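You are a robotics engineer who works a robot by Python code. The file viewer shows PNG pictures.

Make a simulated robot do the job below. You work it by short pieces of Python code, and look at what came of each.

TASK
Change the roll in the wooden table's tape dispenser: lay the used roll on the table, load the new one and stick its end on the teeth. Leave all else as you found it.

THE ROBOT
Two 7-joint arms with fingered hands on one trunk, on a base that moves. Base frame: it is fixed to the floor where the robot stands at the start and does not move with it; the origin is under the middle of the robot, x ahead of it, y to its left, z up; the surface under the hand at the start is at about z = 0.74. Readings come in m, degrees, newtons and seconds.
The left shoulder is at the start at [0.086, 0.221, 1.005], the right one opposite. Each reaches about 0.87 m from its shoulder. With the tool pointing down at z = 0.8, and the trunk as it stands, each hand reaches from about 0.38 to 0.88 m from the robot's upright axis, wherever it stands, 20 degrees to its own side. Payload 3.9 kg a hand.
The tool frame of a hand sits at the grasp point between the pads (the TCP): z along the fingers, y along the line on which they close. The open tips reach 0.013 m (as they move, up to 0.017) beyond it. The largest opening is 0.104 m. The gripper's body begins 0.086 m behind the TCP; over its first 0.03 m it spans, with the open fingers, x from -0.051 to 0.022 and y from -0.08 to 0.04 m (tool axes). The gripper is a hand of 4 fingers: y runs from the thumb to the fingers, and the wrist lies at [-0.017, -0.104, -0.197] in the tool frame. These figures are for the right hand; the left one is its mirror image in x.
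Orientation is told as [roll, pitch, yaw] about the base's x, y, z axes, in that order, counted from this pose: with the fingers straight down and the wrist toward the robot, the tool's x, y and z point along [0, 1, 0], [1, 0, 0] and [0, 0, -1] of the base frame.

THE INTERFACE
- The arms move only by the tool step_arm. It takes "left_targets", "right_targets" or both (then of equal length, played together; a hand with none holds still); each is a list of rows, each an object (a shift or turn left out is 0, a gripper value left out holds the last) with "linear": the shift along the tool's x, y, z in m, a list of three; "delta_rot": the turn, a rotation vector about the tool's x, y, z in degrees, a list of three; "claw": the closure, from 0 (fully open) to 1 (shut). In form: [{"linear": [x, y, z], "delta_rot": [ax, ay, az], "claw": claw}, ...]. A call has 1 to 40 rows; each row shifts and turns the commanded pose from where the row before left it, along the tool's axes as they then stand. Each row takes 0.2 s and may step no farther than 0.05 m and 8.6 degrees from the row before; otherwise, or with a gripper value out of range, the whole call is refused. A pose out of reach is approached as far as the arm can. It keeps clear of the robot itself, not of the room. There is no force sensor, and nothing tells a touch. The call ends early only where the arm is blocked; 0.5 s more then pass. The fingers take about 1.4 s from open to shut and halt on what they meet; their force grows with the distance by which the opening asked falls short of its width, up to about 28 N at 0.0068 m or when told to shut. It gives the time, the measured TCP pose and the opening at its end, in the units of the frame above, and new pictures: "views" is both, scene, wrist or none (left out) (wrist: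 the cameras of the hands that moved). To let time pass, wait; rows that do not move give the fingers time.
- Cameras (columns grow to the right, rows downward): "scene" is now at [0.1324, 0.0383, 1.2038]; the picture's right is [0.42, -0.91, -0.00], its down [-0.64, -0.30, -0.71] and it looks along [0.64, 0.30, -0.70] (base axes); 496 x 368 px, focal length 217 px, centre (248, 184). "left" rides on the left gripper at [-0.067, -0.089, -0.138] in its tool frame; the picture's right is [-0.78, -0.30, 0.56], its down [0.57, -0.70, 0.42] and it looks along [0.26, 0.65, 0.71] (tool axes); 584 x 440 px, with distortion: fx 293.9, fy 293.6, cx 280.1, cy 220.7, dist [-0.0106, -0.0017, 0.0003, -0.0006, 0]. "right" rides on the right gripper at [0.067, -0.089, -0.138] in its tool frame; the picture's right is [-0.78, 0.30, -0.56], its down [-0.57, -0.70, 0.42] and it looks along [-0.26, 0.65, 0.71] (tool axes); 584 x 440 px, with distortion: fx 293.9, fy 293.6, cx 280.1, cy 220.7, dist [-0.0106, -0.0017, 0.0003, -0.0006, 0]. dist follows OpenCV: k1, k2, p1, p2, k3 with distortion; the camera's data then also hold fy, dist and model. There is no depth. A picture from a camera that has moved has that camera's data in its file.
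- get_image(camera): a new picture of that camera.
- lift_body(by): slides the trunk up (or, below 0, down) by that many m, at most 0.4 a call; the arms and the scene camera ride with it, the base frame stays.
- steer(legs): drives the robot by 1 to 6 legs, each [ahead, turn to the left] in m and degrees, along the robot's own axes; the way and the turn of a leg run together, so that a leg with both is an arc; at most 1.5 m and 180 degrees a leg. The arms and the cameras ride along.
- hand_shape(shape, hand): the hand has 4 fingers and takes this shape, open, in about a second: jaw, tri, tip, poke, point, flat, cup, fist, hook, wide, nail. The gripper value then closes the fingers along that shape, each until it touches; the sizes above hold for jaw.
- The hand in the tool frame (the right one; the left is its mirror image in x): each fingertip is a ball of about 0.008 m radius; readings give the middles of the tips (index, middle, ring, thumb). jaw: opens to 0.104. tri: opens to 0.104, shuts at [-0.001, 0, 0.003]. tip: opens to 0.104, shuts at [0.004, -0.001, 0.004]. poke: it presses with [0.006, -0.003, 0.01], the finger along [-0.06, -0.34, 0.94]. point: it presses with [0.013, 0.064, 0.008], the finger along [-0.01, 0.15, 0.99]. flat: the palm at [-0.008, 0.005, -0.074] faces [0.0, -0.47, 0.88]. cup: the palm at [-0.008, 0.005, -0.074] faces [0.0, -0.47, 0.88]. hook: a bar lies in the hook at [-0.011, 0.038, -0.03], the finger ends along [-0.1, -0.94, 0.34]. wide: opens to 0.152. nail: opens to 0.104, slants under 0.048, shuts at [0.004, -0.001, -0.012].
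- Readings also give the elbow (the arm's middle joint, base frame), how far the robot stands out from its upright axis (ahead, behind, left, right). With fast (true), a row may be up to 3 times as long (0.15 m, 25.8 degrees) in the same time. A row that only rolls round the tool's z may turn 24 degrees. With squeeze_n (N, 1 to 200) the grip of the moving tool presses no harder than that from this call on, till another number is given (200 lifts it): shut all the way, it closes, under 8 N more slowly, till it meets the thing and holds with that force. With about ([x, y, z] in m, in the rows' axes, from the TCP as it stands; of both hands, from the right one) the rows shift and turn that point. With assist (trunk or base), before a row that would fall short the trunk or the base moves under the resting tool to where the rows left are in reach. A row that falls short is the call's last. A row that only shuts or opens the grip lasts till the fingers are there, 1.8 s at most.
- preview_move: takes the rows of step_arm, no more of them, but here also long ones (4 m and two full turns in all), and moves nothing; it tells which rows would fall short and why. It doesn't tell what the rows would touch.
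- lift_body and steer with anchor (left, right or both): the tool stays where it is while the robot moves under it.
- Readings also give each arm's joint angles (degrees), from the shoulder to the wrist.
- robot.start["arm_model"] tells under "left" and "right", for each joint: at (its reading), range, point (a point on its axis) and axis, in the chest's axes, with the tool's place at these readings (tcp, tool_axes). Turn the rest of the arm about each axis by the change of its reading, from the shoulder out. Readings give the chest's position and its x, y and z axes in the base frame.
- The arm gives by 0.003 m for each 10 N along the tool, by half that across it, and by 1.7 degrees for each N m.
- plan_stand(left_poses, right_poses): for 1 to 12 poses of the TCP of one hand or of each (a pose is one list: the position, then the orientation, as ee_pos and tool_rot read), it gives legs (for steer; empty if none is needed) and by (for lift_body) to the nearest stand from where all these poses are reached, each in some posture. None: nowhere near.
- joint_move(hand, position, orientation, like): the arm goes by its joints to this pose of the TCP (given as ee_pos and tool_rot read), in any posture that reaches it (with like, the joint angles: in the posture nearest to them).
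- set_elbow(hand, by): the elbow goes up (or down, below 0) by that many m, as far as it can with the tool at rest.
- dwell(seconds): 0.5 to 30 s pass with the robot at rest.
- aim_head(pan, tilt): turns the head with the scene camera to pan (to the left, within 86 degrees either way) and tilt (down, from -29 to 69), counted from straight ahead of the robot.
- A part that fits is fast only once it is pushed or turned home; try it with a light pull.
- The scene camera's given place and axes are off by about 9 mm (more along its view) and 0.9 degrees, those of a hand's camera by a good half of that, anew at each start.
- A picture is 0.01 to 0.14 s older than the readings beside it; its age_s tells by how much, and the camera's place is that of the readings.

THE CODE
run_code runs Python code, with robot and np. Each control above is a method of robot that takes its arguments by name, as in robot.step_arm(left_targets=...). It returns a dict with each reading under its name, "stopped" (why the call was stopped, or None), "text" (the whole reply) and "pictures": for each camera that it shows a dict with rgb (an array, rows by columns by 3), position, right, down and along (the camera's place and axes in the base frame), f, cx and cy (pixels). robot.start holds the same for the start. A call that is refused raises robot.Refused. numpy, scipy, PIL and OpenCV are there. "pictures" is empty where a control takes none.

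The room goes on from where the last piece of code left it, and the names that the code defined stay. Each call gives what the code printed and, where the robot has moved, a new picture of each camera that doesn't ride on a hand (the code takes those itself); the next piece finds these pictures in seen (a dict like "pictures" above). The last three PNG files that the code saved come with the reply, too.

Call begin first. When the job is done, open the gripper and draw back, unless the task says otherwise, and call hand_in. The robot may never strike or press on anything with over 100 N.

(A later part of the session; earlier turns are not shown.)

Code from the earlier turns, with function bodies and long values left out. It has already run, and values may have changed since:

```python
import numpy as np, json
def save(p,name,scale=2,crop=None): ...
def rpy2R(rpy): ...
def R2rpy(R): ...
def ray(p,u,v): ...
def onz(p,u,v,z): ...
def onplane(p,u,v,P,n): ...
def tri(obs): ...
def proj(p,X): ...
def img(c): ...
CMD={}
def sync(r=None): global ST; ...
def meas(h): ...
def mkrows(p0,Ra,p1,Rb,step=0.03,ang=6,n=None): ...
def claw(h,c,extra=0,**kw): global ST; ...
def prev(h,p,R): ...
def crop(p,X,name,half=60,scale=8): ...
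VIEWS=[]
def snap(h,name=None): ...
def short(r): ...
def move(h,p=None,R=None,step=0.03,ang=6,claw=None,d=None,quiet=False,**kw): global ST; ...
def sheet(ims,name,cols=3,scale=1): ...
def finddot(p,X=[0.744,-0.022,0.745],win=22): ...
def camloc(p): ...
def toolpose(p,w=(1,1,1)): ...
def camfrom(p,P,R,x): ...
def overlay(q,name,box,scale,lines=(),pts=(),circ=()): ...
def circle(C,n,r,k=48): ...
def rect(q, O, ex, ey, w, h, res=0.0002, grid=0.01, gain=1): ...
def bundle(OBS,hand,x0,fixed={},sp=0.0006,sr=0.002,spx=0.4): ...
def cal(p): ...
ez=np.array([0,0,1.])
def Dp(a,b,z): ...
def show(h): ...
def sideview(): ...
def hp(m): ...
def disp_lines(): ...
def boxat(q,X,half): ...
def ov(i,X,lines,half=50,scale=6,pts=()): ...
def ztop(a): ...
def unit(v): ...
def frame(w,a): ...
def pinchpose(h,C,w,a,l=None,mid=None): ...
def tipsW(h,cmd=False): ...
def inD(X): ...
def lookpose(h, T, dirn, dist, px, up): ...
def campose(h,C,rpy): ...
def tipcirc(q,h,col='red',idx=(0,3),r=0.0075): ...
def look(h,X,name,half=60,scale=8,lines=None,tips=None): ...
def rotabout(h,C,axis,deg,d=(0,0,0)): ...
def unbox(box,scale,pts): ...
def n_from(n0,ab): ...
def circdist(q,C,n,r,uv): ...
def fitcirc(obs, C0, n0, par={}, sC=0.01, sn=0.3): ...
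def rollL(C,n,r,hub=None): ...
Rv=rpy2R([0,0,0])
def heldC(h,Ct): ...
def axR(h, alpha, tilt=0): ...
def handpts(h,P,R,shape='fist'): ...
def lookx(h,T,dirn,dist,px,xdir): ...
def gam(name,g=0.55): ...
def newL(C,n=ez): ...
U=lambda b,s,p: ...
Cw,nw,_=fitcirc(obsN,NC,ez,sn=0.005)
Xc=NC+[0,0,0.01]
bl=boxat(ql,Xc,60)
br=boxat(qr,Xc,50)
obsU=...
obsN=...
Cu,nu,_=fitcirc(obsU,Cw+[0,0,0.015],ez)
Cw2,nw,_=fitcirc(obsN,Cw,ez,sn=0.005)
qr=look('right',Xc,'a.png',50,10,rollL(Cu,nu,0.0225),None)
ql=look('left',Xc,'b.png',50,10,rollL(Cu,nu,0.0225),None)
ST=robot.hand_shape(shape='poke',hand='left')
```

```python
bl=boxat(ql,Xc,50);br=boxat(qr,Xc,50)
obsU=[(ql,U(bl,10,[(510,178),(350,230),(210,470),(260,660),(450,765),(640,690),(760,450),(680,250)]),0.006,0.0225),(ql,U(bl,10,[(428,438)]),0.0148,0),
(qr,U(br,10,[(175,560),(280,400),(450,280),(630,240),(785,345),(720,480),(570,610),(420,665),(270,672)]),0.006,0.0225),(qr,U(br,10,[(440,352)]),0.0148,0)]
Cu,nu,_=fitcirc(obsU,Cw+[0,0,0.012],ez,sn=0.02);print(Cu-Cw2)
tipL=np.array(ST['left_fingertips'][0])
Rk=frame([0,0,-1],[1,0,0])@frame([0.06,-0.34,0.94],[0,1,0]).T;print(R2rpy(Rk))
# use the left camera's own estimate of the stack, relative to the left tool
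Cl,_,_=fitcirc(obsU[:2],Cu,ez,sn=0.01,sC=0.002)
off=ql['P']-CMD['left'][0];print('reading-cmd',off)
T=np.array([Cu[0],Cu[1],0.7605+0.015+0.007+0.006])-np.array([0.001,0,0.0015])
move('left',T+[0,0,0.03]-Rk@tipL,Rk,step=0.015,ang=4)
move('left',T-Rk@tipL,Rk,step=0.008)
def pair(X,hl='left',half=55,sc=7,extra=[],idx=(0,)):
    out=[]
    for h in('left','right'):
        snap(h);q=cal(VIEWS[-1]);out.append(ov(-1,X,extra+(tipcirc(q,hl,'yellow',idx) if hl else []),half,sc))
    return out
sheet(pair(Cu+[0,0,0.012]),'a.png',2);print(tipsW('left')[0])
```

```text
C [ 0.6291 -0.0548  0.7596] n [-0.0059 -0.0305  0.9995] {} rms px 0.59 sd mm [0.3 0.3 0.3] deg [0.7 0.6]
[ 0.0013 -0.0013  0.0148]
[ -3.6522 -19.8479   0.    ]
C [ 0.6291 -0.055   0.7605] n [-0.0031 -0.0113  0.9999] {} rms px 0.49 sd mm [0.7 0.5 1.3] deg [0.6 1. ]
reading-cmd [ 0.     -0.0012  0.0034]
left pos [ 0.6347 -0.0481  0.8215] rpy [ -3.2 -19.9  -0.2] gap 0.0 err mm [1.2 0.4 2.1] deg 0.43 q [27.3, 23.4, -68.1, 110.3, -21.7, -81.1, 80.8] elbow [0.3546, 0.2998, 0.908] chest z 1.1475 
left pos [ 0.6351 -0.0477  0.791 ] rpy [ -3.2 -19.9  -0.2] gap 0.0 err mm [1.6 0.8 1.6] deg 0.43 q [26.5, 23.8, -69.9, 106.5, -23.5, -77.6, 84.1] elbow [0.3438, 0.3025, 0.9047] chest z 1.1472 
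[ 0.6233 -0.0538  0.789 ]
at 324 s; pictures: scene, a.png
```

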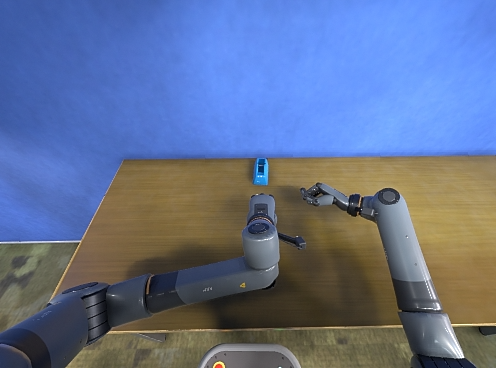

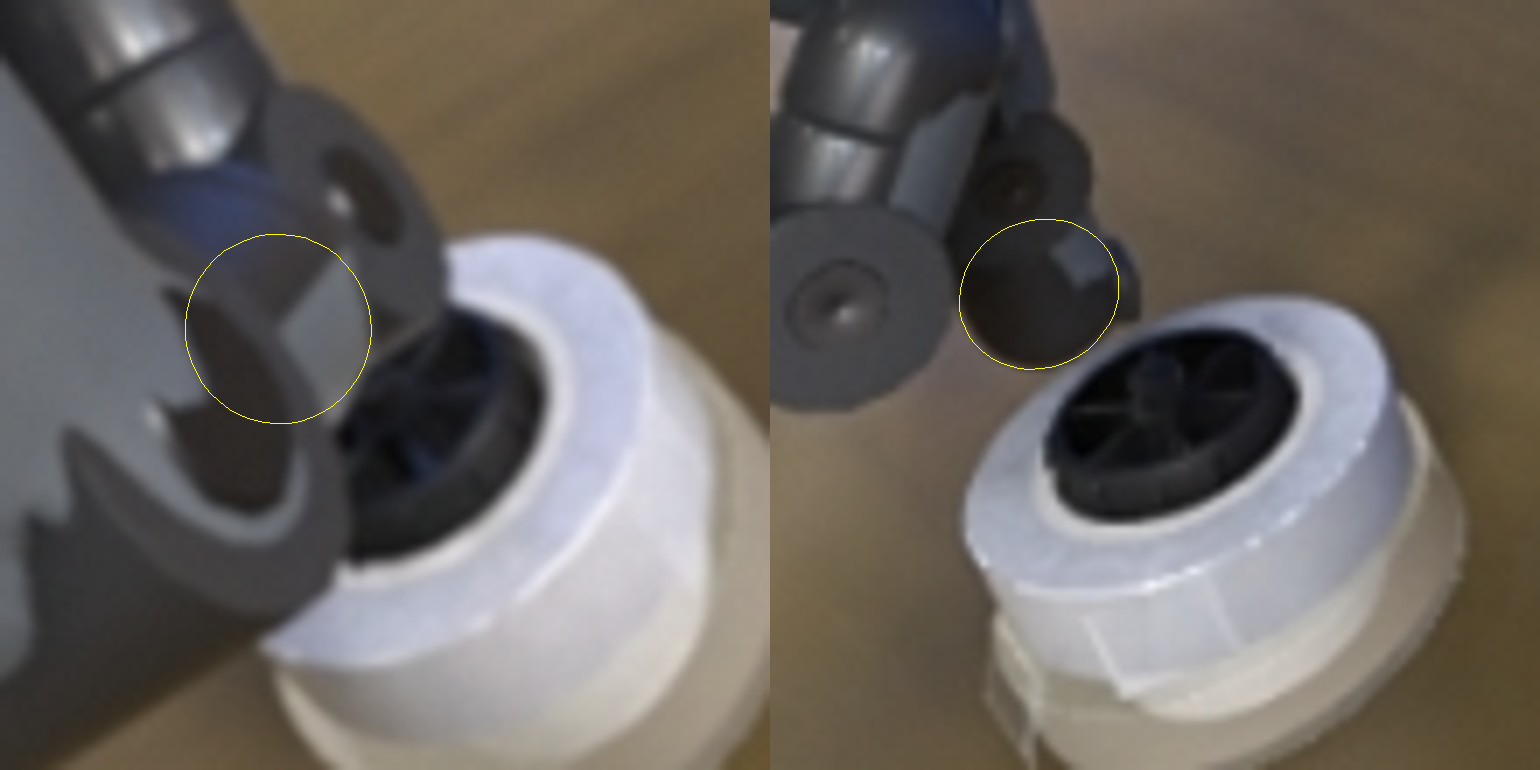

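```python
print(ST['left_fingertips'])
e=np.array([Cu[0],Cu[1],0])-tipsW('left')[0];e[2]=0
move('left',d=e,step=0.003)
a=[];b=[]
for dz in [0.006,0.003,0.003,0.003]:
    move('left',d=[0,0,-dz],step=0.001);print(tipsW('left')[0],ST['left_fingertips'][0])
    l,r_=pair(Cu+[0,0,0.008],half=48,sc=5);a.append(l);b.append(r_)
sheet(a+b,'a.png',4)
```

```text
[[-0.0063, -0.0117, -0.0018], [0.0107, -0.0025, -0.0458], [0.03, -0.0071, -0.0542], [-0.0169, -0.0026, -0.033]]
left pos [ 0.6406 -0.0497  0.7903] rpy [ -3.3 -19.9  -0.2] gap 0.0 err mm [ 1.4 -0.3  0.9] deg 0.34 q [27.0, 23.4, -69.5, 105.5, -23.0, -77.1, 83.9] elbow [0.3489, 0.3005, 0.9052] chest z 1.1472 
left pos [ 0.6416 -0.0488  0.7845] rpy [ -3.2 -19.9  -0.2] gap 0.0 err mm [2.4 0.6 1.1] deg 0.43 q [26.7, 23.4, -69.7, 104.7, -23.4, -76.3, 84.4] elbow [0.3477, 0.3, 0.9051] chest z 1.1472 
[ 0.6298 -0.0549  0.7825] [-0.0063, -0.0117, -0.0018]
left pos [ 0.6397 -0.0483  0.7829] rpy [ -3.3 -19.9  -0.2] gap 0.0 err mm [0.5 1.1 2.5] deg 0.34 q [26.6, 23.3, -69.8, 104.5, -23.7, -76.1, 84.7] elbow [0.3469, 0.3021, 0.9064] chest z 1.1472 
[ 0.6279 -0.0544  0.7809] [-0.0063, -0.0117, -0.0018]
left pos [ 0.6403 -0.049   0.7794] rpy [ -3.3 -19.9  -0.2] gap 0.0 err mm [1.1 0.4 2. ] deg 0.34 q [26.4, 23.2, -70.0, 103.9, -24.0, -75.6, 85.0] elbow [0.3458, 0.2978, 0.9055] chest z 1.1464 
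[ 0.6298 -0.0549  0.7762] [-0.006, -0.0109, -0.0002]
left pos [ 0.6405 -0.0482  0.776 ] rpy [ -3.3 -19.9  -0.2] gap 0.0 err mm [1.3 1.2 1.6] deg 0.34 q [26.3, 23.3, -70.1, 103.6, -24.2, -75.3, 85.2] elbow [0.3458, 0.2978, 0.9055] chest z 1.1465 
[ 0.6314 -0.0547  0.7738] [-0.0066, -0.0093, -0.0006]
at 330 s; pictures: scene, a.png
```

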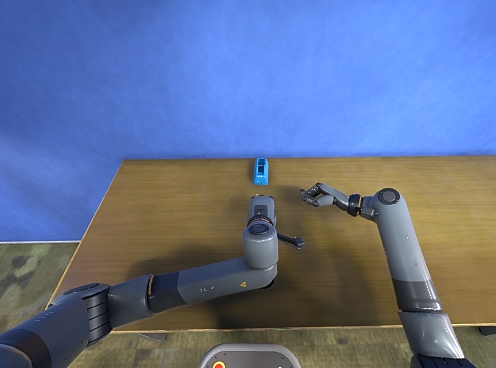

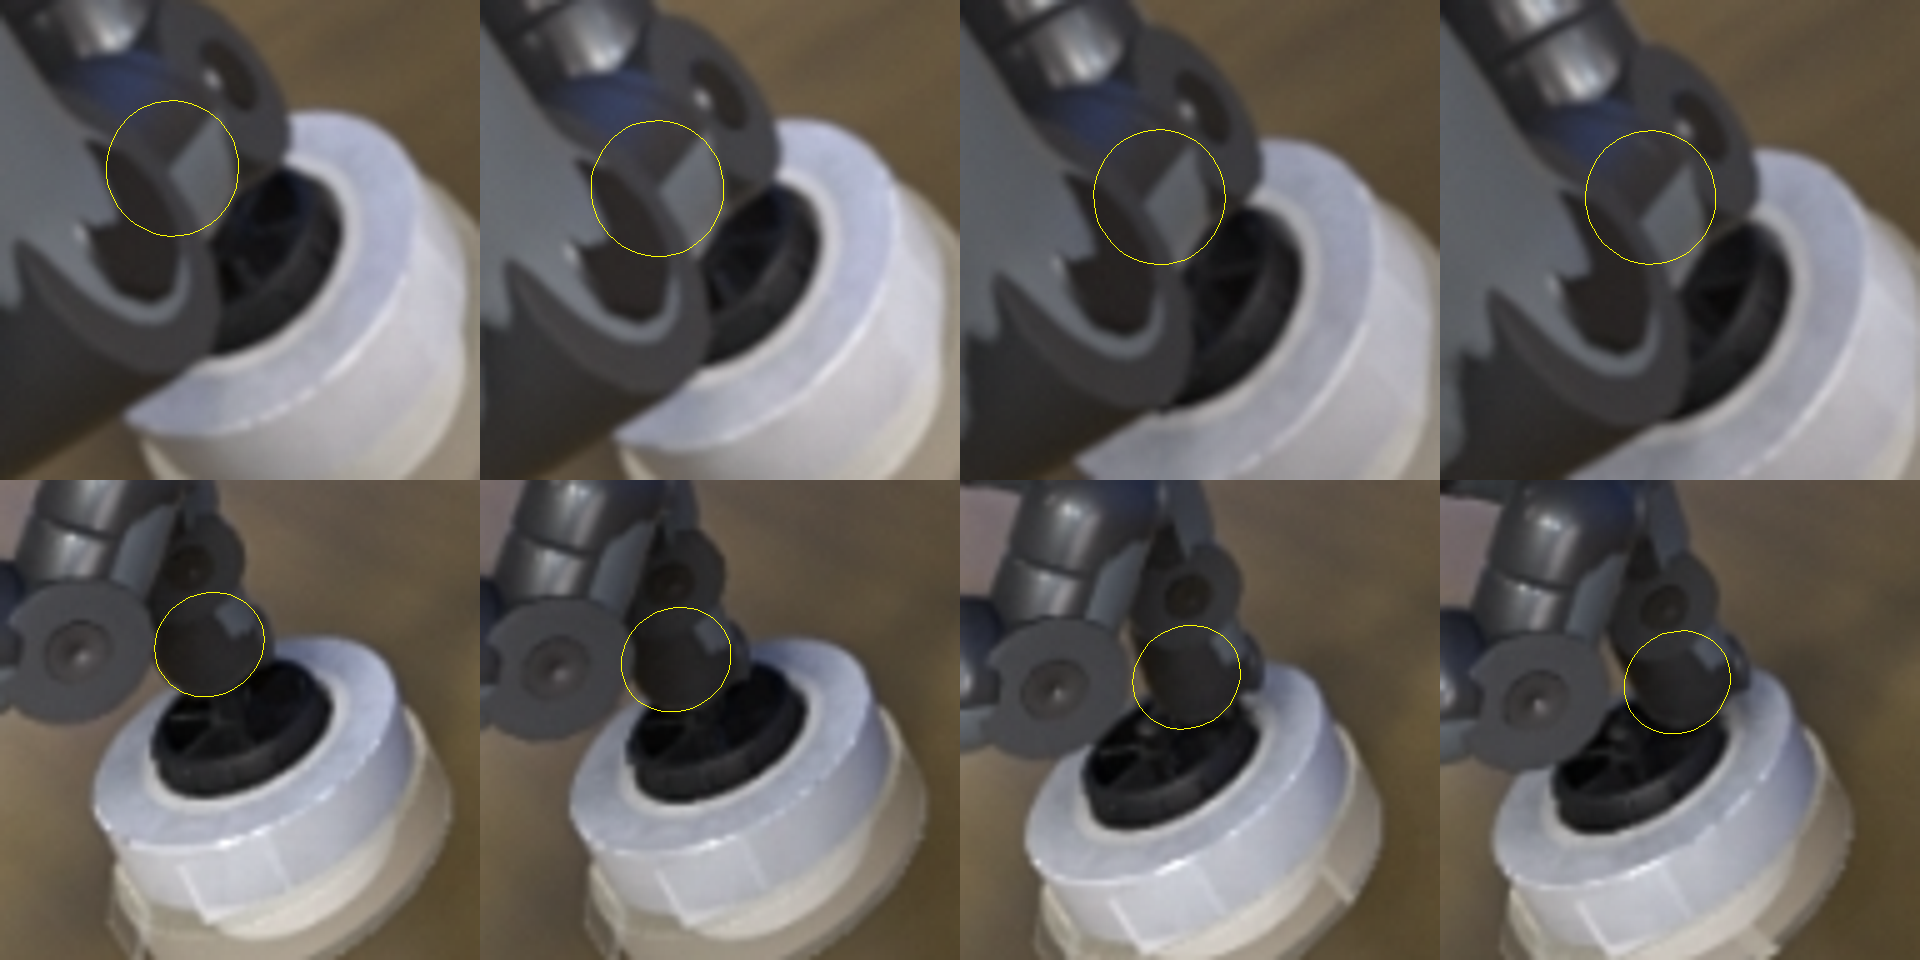

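```python
Xs=np.array([0.623,-0.055,0.758])
a=[];b=[]
for dz in [0.0,0.003,0.003,0.002]:
    if dz: move('left',d=[0,0,-dz],step=0.001)
    print(tipsW('left')[0],ST['left_fingertips'][0])
    l,r_=pair(Xs,half=60,sc=4);a.append(l);b.append(r_)
sheet(a+b,'a.png',4)
```

```text
[ 0.6314 -0.0547  0.7738] [-0.0066, -0.0093, -0.0006]
left pos [ 0.6412 -0.0482  0.7741] rpy [ -3.2 -19.9  -0.2] gap 0.0 err mm [2.  1.2 2.7] deg 0.43 q [26.2, 23.3, -70.2, 103.2, -24.3, -75.0, 85.4] elbow [0.3478, 0.2995, 0.9068] chest z 1.1465 
[ 0.6434 -0.0545  0.7717] [-0.0061, 0.0013, 0.0034]
left pos [ 0.6406 -0.0485  0.773 ] rpy [ -3.3 -20.2  -0.2] gap 0.0 err mm [1.4 0.9 4.6] deg 0.49 q [26.1, 23.2, -70.2, 102.8, -24.6, -74.6, 85.7] elbow [0.3461, 0.3022, 0.9041] chest z 1.1465 
[ 0.6412 -0.0552  0.7709] [-0.0066, -0.0001, 0.0026]
left pos [ 0.6403 -0.0486  0.7727] rpy [ -3.4 -20.1  -0.2] gap 0.0 err mm [1.1 0.8 6.3] deg 0.36 q [26.0, 23.2, -70.2, 102.8, -24.8, -74.5, 85.8] elbow [0.3464, 0.3025, 0.9062] chest z 1.1454 
[ 0.6418 -0.0556  0.7705] [-0.0068, 0.0007, 0.003]
at 333 s; pictures: scene, a.png
```

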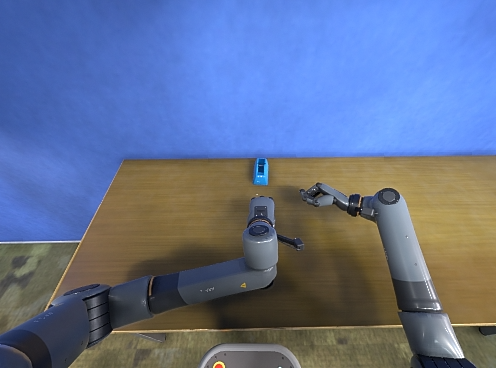

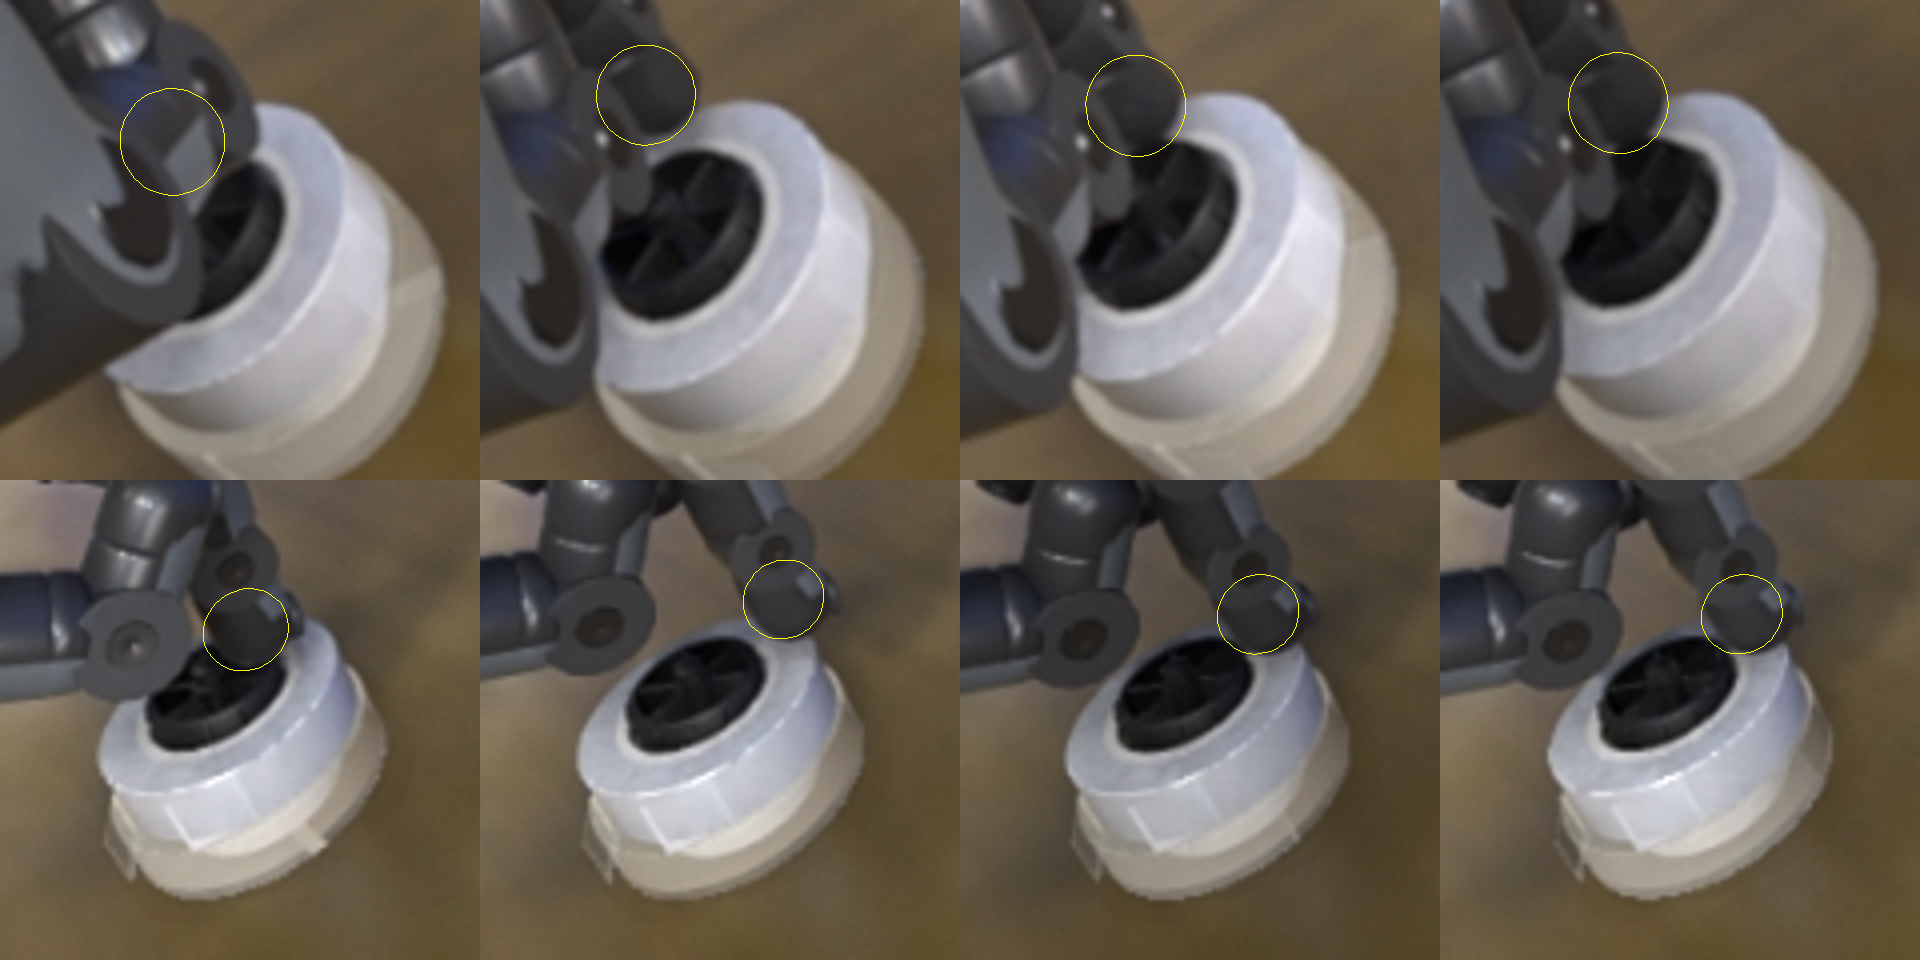

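```python
move('left',d=[0,0,0.022],step=0.003)
claw('left',0.0,extra=2,squeeze_n=200)
move('left',d=[0.0,0,0.015],step=0.005)
print(ST['left_fingertips'])
ql=look('left',Xs,'b.png',60,8,None,'left')
qr=look('right',Xs,'a.png',60,8,None,'left')
```

```text
left pos [ 0.64   -0.0486  0.7917] rpy [ -3.4 -19.6  -0.2] gap 0.0 err mm [0.8 0.8 3.3] deg 0.36 q [26.9, 23.6, -69.3, 105.8, -22.6, -76.9, 83.8] elbow [0.3512, 0.301, 0.9066] chest z 1.1481 
left gap 0.0 tips [[-0.0069, 0.0, 0.0032], [0.0107, -0.0025, -0.0458], [0.03, -0.0071, -0.0542], [-0.0072, -0.0045, -0.0407]] None
left pos [ 0.6418 -0.0483  0.8052] rpy [ -3.5 -19.8  -0.2] gap 0.0 err mm [2.6 1.1 1.8] deg 0.21 q [27.3, 23.4, -68.4, 107.6, -21.7, -78.5, 82.2] elbow [0.3513, 0.299, 0.9102] chest z 1.1481 
[[-0.0069, 0.0, 0.0032], [0.0107, -0.0025, -0.0458], [0.03, -0.0071, -0.0542], [-0.0072, -0.0045, -0.0407]]
at 336 s; pictures: scene, b.png, a.png
```

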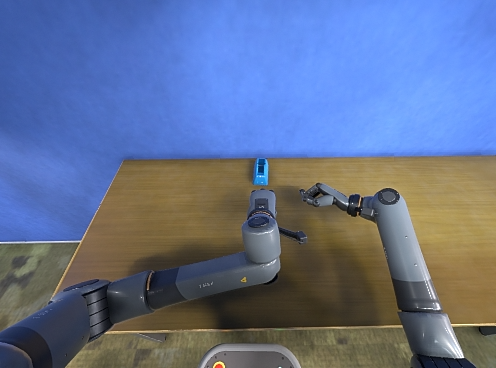

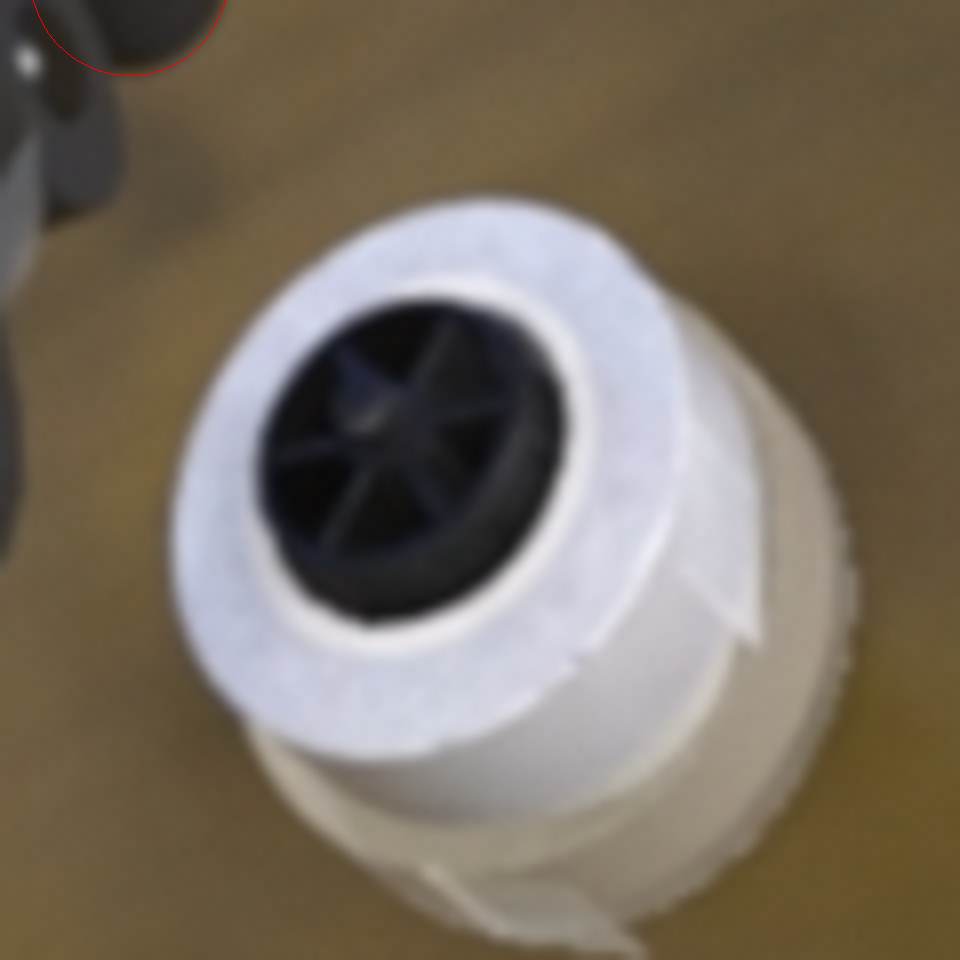

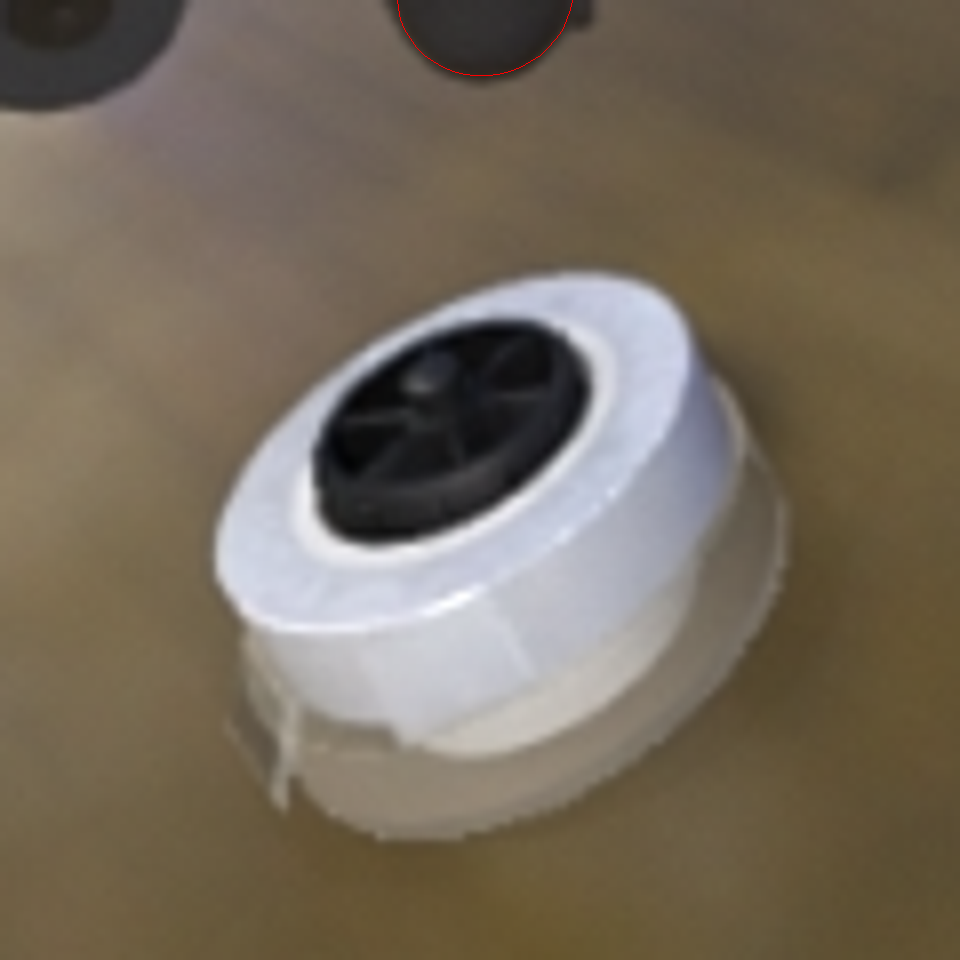

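```python
bl=boxat(ql,Xs,60);br=boxat(qr,Xs,60)
PIN,e=tri([(ql,*U(bl,8,[(358,405)])[0]),(qr,*U(br,8,[(428,370)])[0])]);print(PIN,e)
tipW=ql['P']+ql['R']@np.array(ST['left_fingertips'][0]);print(tipW)
d=PIN+[0,0,0.007+0.003]-tipW
move('left',d=[d[0],d[1],0],step=0.005,quiet=True)
move('left',d=[0,0,d[2]],step=0.004)
a=[];b=[]
for dz in [0.0,0.005,0.003,0.003]:
    if dz: move('left',d=[0,0,-dz],step=0.001)
    print(tipsW('left')[0],ST['left_fingertips'][0])
    l,r_=pair(Xs+[0,0,0.008],half=48,sc=5);a.append(l);b.append(r_)
    if np.linalg.norm((tipsW('left')[0]-PIN)[:2])>0.005: break
sheet(a+b,'a.png',len(a))
```

```text
[ 0.6241 -0.0517  0.7707] [0.0002, 0.0002]
[ 0.6413 -0.0565  0.8021]
left pos [ 0.6239 -0.0453  0.7843] rpy [ -3.5 -19.7  -0.2] gap 0.0 err mm [ 1.9 -0.7  2.3] deg 0.25 q [25.0, 24.6, -70.7, 107.6, -24.7, -77.6, 84.8] elbow [0.3394, 0.3057, 0.9035] chest z 1.1476 
[ 0.6248 -0.0524  0.7817] [-0.0069, 0.0, 0.0032]
left pos [ 0.6232 -0.0436  0.7796] rpy [ -3.5 -19.7  -0.1] gap 0.0 err mm [1.2 1.  2.6] deg 0.21 q [24.8, 24.7, -70.8, 107.1, -25.0, -76.9, 85.2] elbow [0.3382, 0.311, 0.9058] chest z 1.1476 
[ 0.6241 -0.0507  0.777 ] [-0.0069, 0.0, 0.0032]
left pos [ 0.623  -0.0427  0.7802] rpy [ -3.7 -19.9  -0.2] gap 0.0 err mm [1.  1.9 6.2] deg 0.23 q [24.6, 24.8, -70.9, 107.0, -25.4, -76.7, 85.4] elbow [0.3382, 0.3103, 0.9049] chest z 1.1473 
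[ 0.6239 -0.0498  0.7776] [-0.0069, 0.0, 0.0032]
left pos [ 0.625  -0.045   0.7795] rpy [ -3.8 -20.    0. ] gap 0.0 err mm [ 3.  -0.4  8.5] deg 0.21 q [24.5, 24.7, -70.8, 106.7, -25.6, -76.3, 85.6] elbow [0.3369, 0.3121, 0.903] chest z 1.1485 
[ 0.6259 -0.0521  0.7769] [-0.0069, 0.0, 0.0032]
at 342 s; pictures: scene, a.png
```

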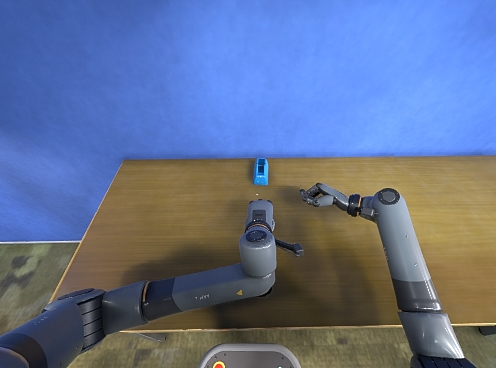

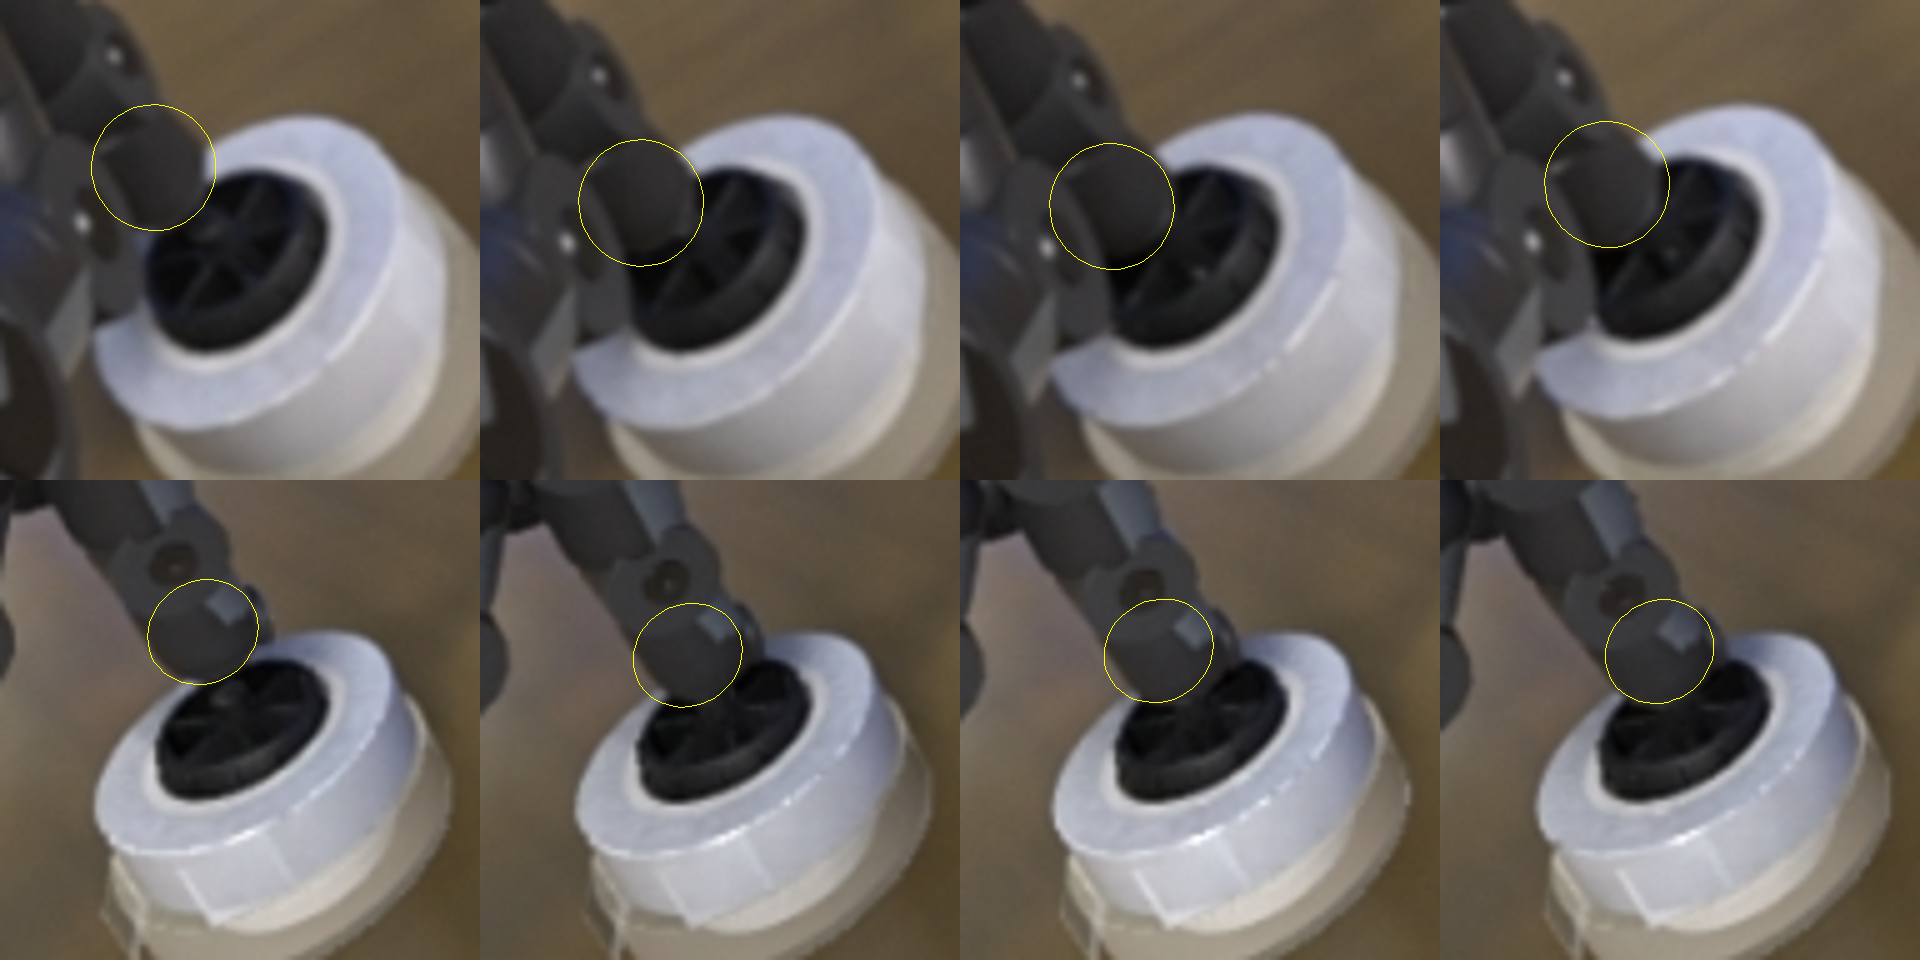

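```python
a=[];b=[]
for dz in [0.002,0.002,0.002]:
    move('left',d=[0,0,-dz],step=0.001)
    print(tipsW('left')[0],ST['left_fingertips'][0])
    l,r_=pair(Xs+[0,0,0.008],half=48,sc=6);a.append(l);b.append(r_)
    if np.linalg.norm((tipsW('left')[0]-PIN)[:2])>0.005 or tipsW('left')[0][2]<0.7745: break
sheet(a+b,'a.png',len(a))
```

```text
left pos [ 0.625  -0.045   0.7792] rpy [ -3.7 -20.2   0. ] gap 0.0 err mm [ 3.  -0.4 10.2] deg 0.36 q [24.4, 24.7, -70.9, 106.6, -25.8, -76.1, 85.8] elbow [0.3369, 0.3121, 0.903] chest z 1.1486 
[ 0.6259 -0.0521  0.7766] [-0.0069, 0.0, 0.0032]
left pos [ 0.6247 -0.0452  0.7791] rpy [ -4.  -20.2  -0.1] gap 0.0 err mm [ 2.7 -0.6 12.1] deg 0.53 q [24.4, 24.7, -70.9, 106.6, -25.9, -76.0, 85.9] elbow [0.3377, 0.3094, 0.9035] chest z 1.1485 
[ 0.6256 -0.0523  0.7766] [-0.0069, 0.0, 0.0032]
left pos [ 0.6239 -0.045   0.7755] rpy [ -3.8 -20.1  -0.1] gap 0.0 err mm [ 1.9 -0.4 10.5] deg 0.32 q [24.3, 24.7, -71.0, 106.0, -26.1, -75.7, 86.1] elbow [0.3351, 0.3063, 0.9021] chest z 1.1485 
[ 0.6269 -0.0526  0.773 ] [-0.0074, 0.002, 0.0039]
at 344 s; pictures: scene, a.png
```

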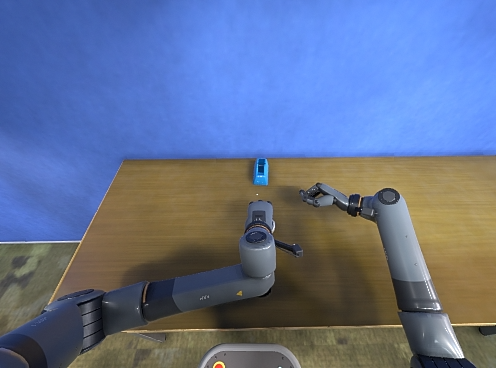

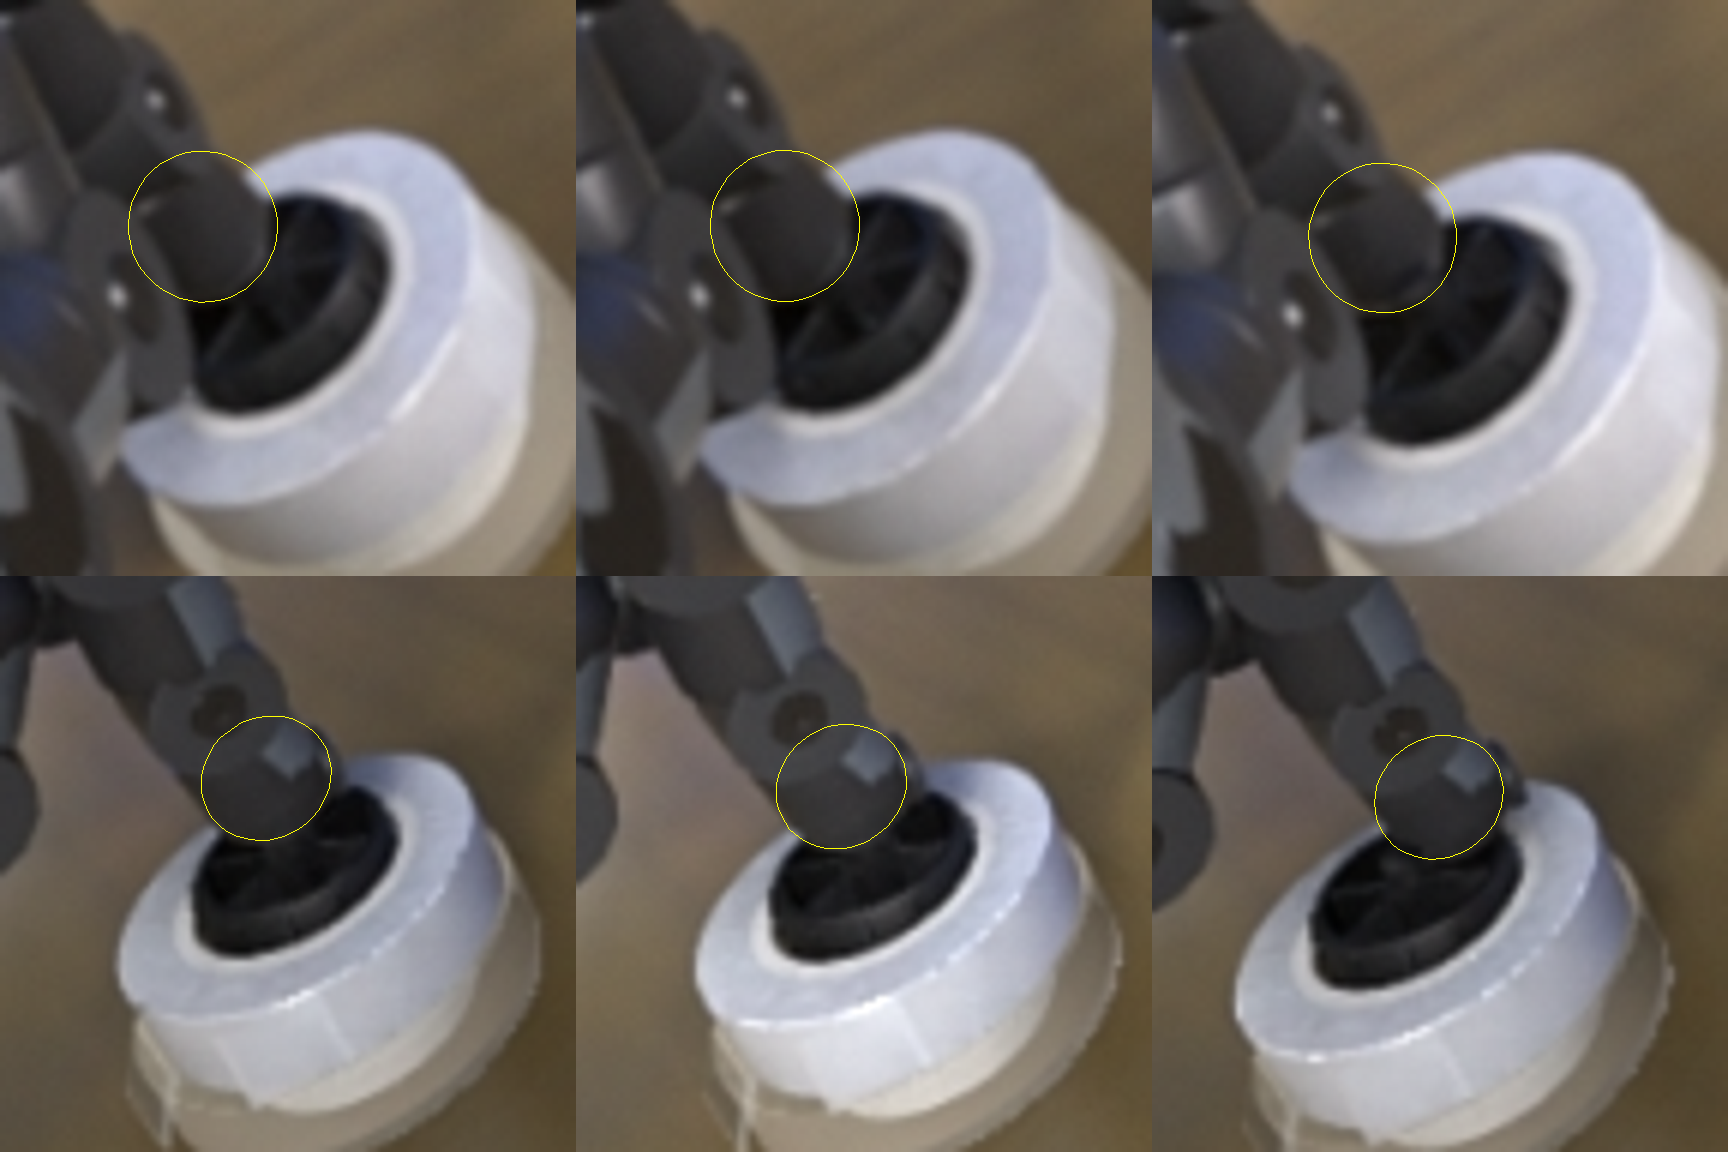

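```python
move('left',d=[0,0,0.03],step=0.003)
move('left',[0.622,-0.05,0.835],Rv,step=0.015,ang=4)
ST=robot.hand_shape(shape='tri',hand='left')
claw('left',0.45,extra=1,squeeze_n=8)
move('left',[0.621,-0.052,0.795],Rv,step=0.01)
Xs=np.array([0.621,-0.052,0.758])
ql=look('left',Xs,'b.png',60,8,None,'left')
qr=look('right',Xs,'a.png',60,8,None,'left')
```

```text
left pos [ 0.6241 -0.0426  0.7985] rpy [ -3.3 -19.8  -0.2] gap 0.0 err mm [2.1 2.  3.5] deg 0.34 q [25.3, 24.8, -69.8, 109.6, -23.7, -78.9, 83.3] elbow [0.342, 0.3063, 0.9052] chest z 1.1464 
left pos [ 0.6252 -0.048   0.8374] rpy [-0.1 -0.1  0.1] gap 0.0 err mm [3.2 2.  2.4] deg 0.17 q [32.4, 16.6, -58.3, 110.5, 1.9, -96.4, 68.8] elbow [0.3781, 0.2653, 0.917] chest z 1.1463 
left gap 0.0568 tips [[-0.0099, 0.0362, 0.0037], [0.0115, 0.0362, 0.0042], [0.0302, -0.0059, -0.0531], [0.0003, -0.0373, 0.0024]] None
left pos [ 0.6236 -0.0519  0.7958] rpy [-0.1 -0.2  0.1] gap 0.0571 err mm [2.6 0.1 0.8] deg 0.24 q [29.9, 16.8, -61.1, 106.6, -0.8, -91.0, 70.7] elbow [0.3677, 0.2677, 0.9105] chest z 1.1463
at 352 s; pictures: scene, b.png, a.png
```

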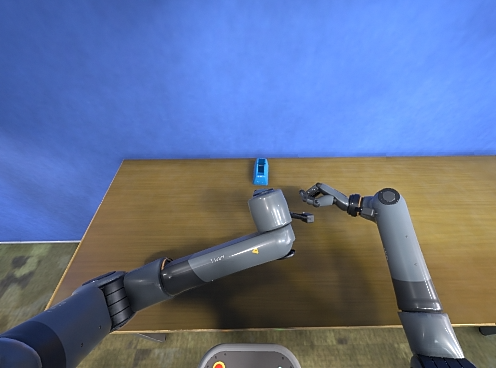

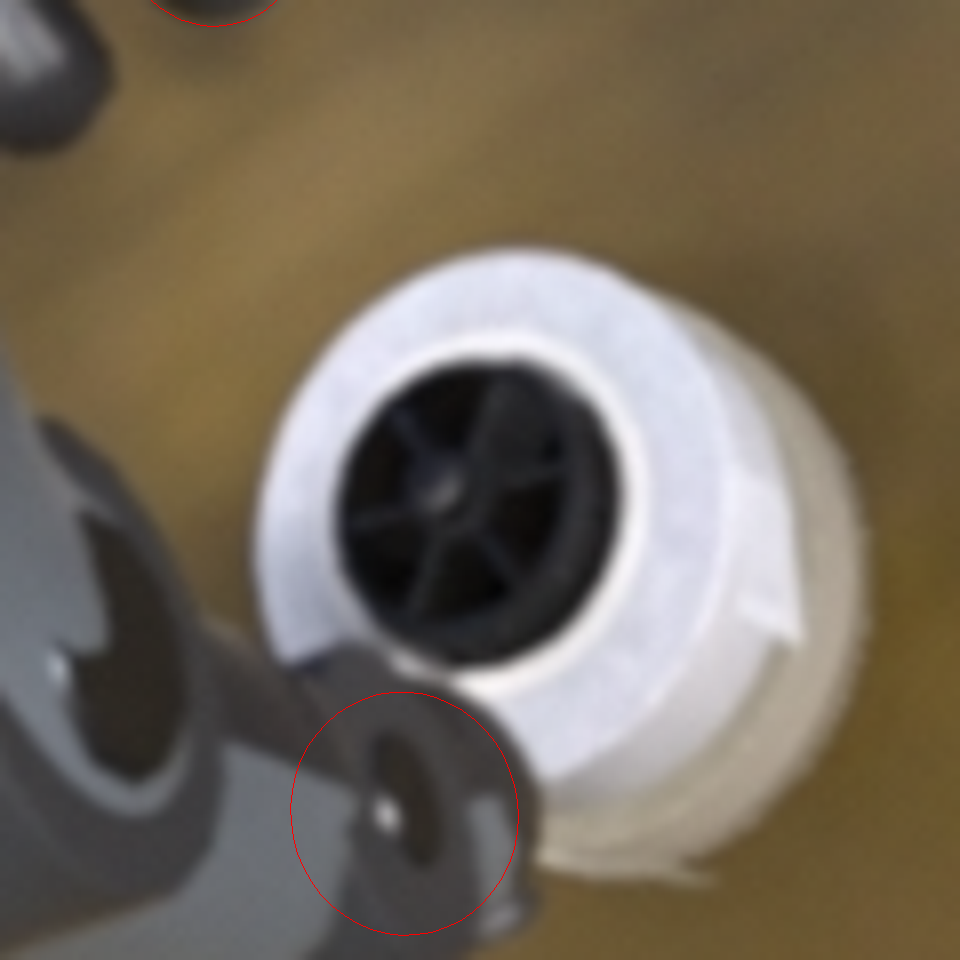

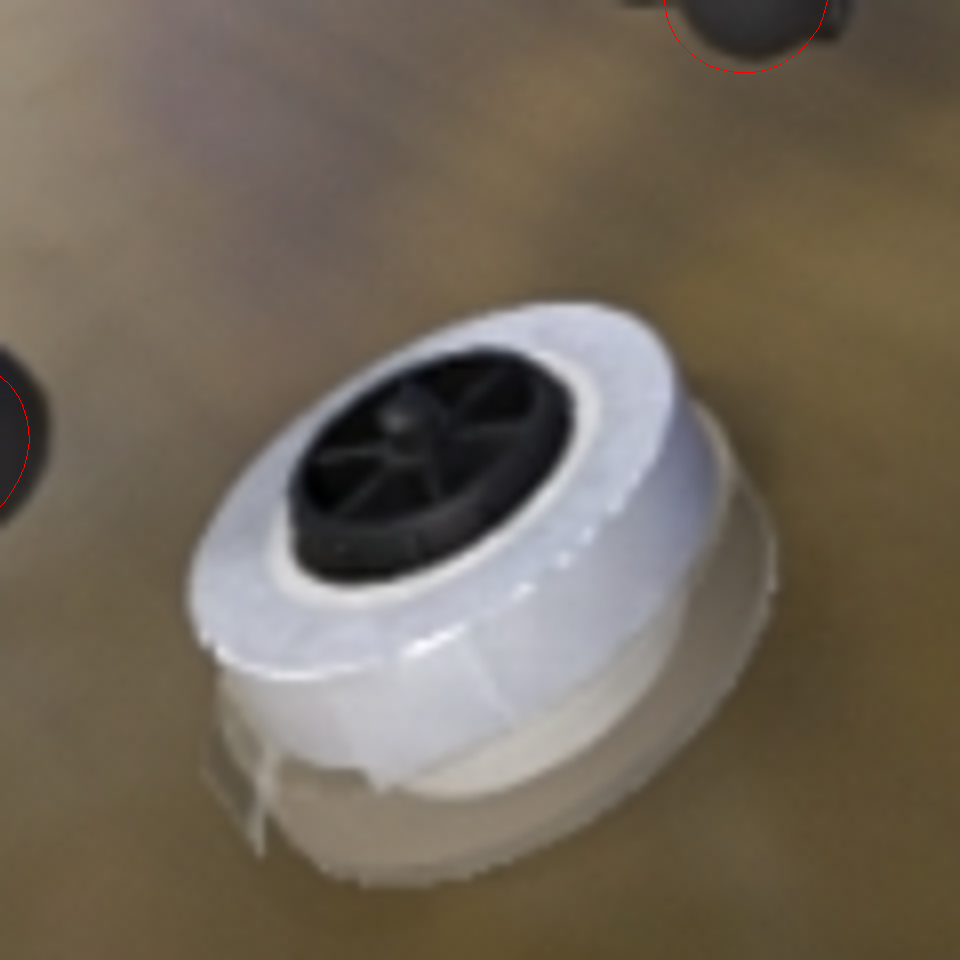

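```python
bl=boxat(ql,Xs,60);br=boxat(qr,Xs,60)
obsU=[(ql,U(bl,8,[(520,246),(350,320),(253,550),(280,665),(660,300),(728,460),(690,640),(560,780)]),0.006,0.0225),(ql,U(bl,8,[(440,490)]),0.0152,0),
(qr,U(br,8,[(187,595),(300,425),(450,325),(590,302),(675,380),(600,520),(430,645),(280,678)]),0.006,0.0225),(qr,U(br,8,[(403,412)]),0.0152,0)]
Cu,nu,_=fitcirc(obsU,Xs,ez,sn=0.02)
rel=ql['R'].T@(Cu-ql['P']);print(rel)
want=np.array([0.001,0.0008,0.0052])
Pc,Rc_=CMD['left'];d=Rc_@(rel-want)
move('left',d=[d[0],d[1],d[2]+0.01],step=0.008,quiet=True)
move('left',d=[0,0,-0.01],step=0.004)
claw('left',0.53,squeeze_n=8)
sheet(pair(Xs,half=65,sc=6,idx=(0,1,3)),'a.png',2)
```

```text
C [ 0.6175 -0.0531  0.7567] n [-0.0125  0.0038  0.9999] {} rms px 0.72 sd mm [0.2 0.2 0.3] deg [0.8 0.5]
[-0.0004 -0.0047  0.0391]
left pos [ 0.6177 -0.0521  0.7644] rpy [-0.1 -0.2  0.1] gap 0.0571 err mm [2.2 1.3 3.3] deg 0.24 q [28.4, 17.6, -63.9, 103.9, -2.6, -86.9, 73.3] elbow [0.3587, 0.2711, 0.9051] chest z 1.1459 
left gap 0.0481 tips [[-0.0099, 0.0327, 0.0036], [0.0113, 0.0325, 0.0042], [0.0312, -0.0067, -0.0539], [0.0001, -0.0325, 0.0027]] None
at 356 s; pictures: scene, a.png
```

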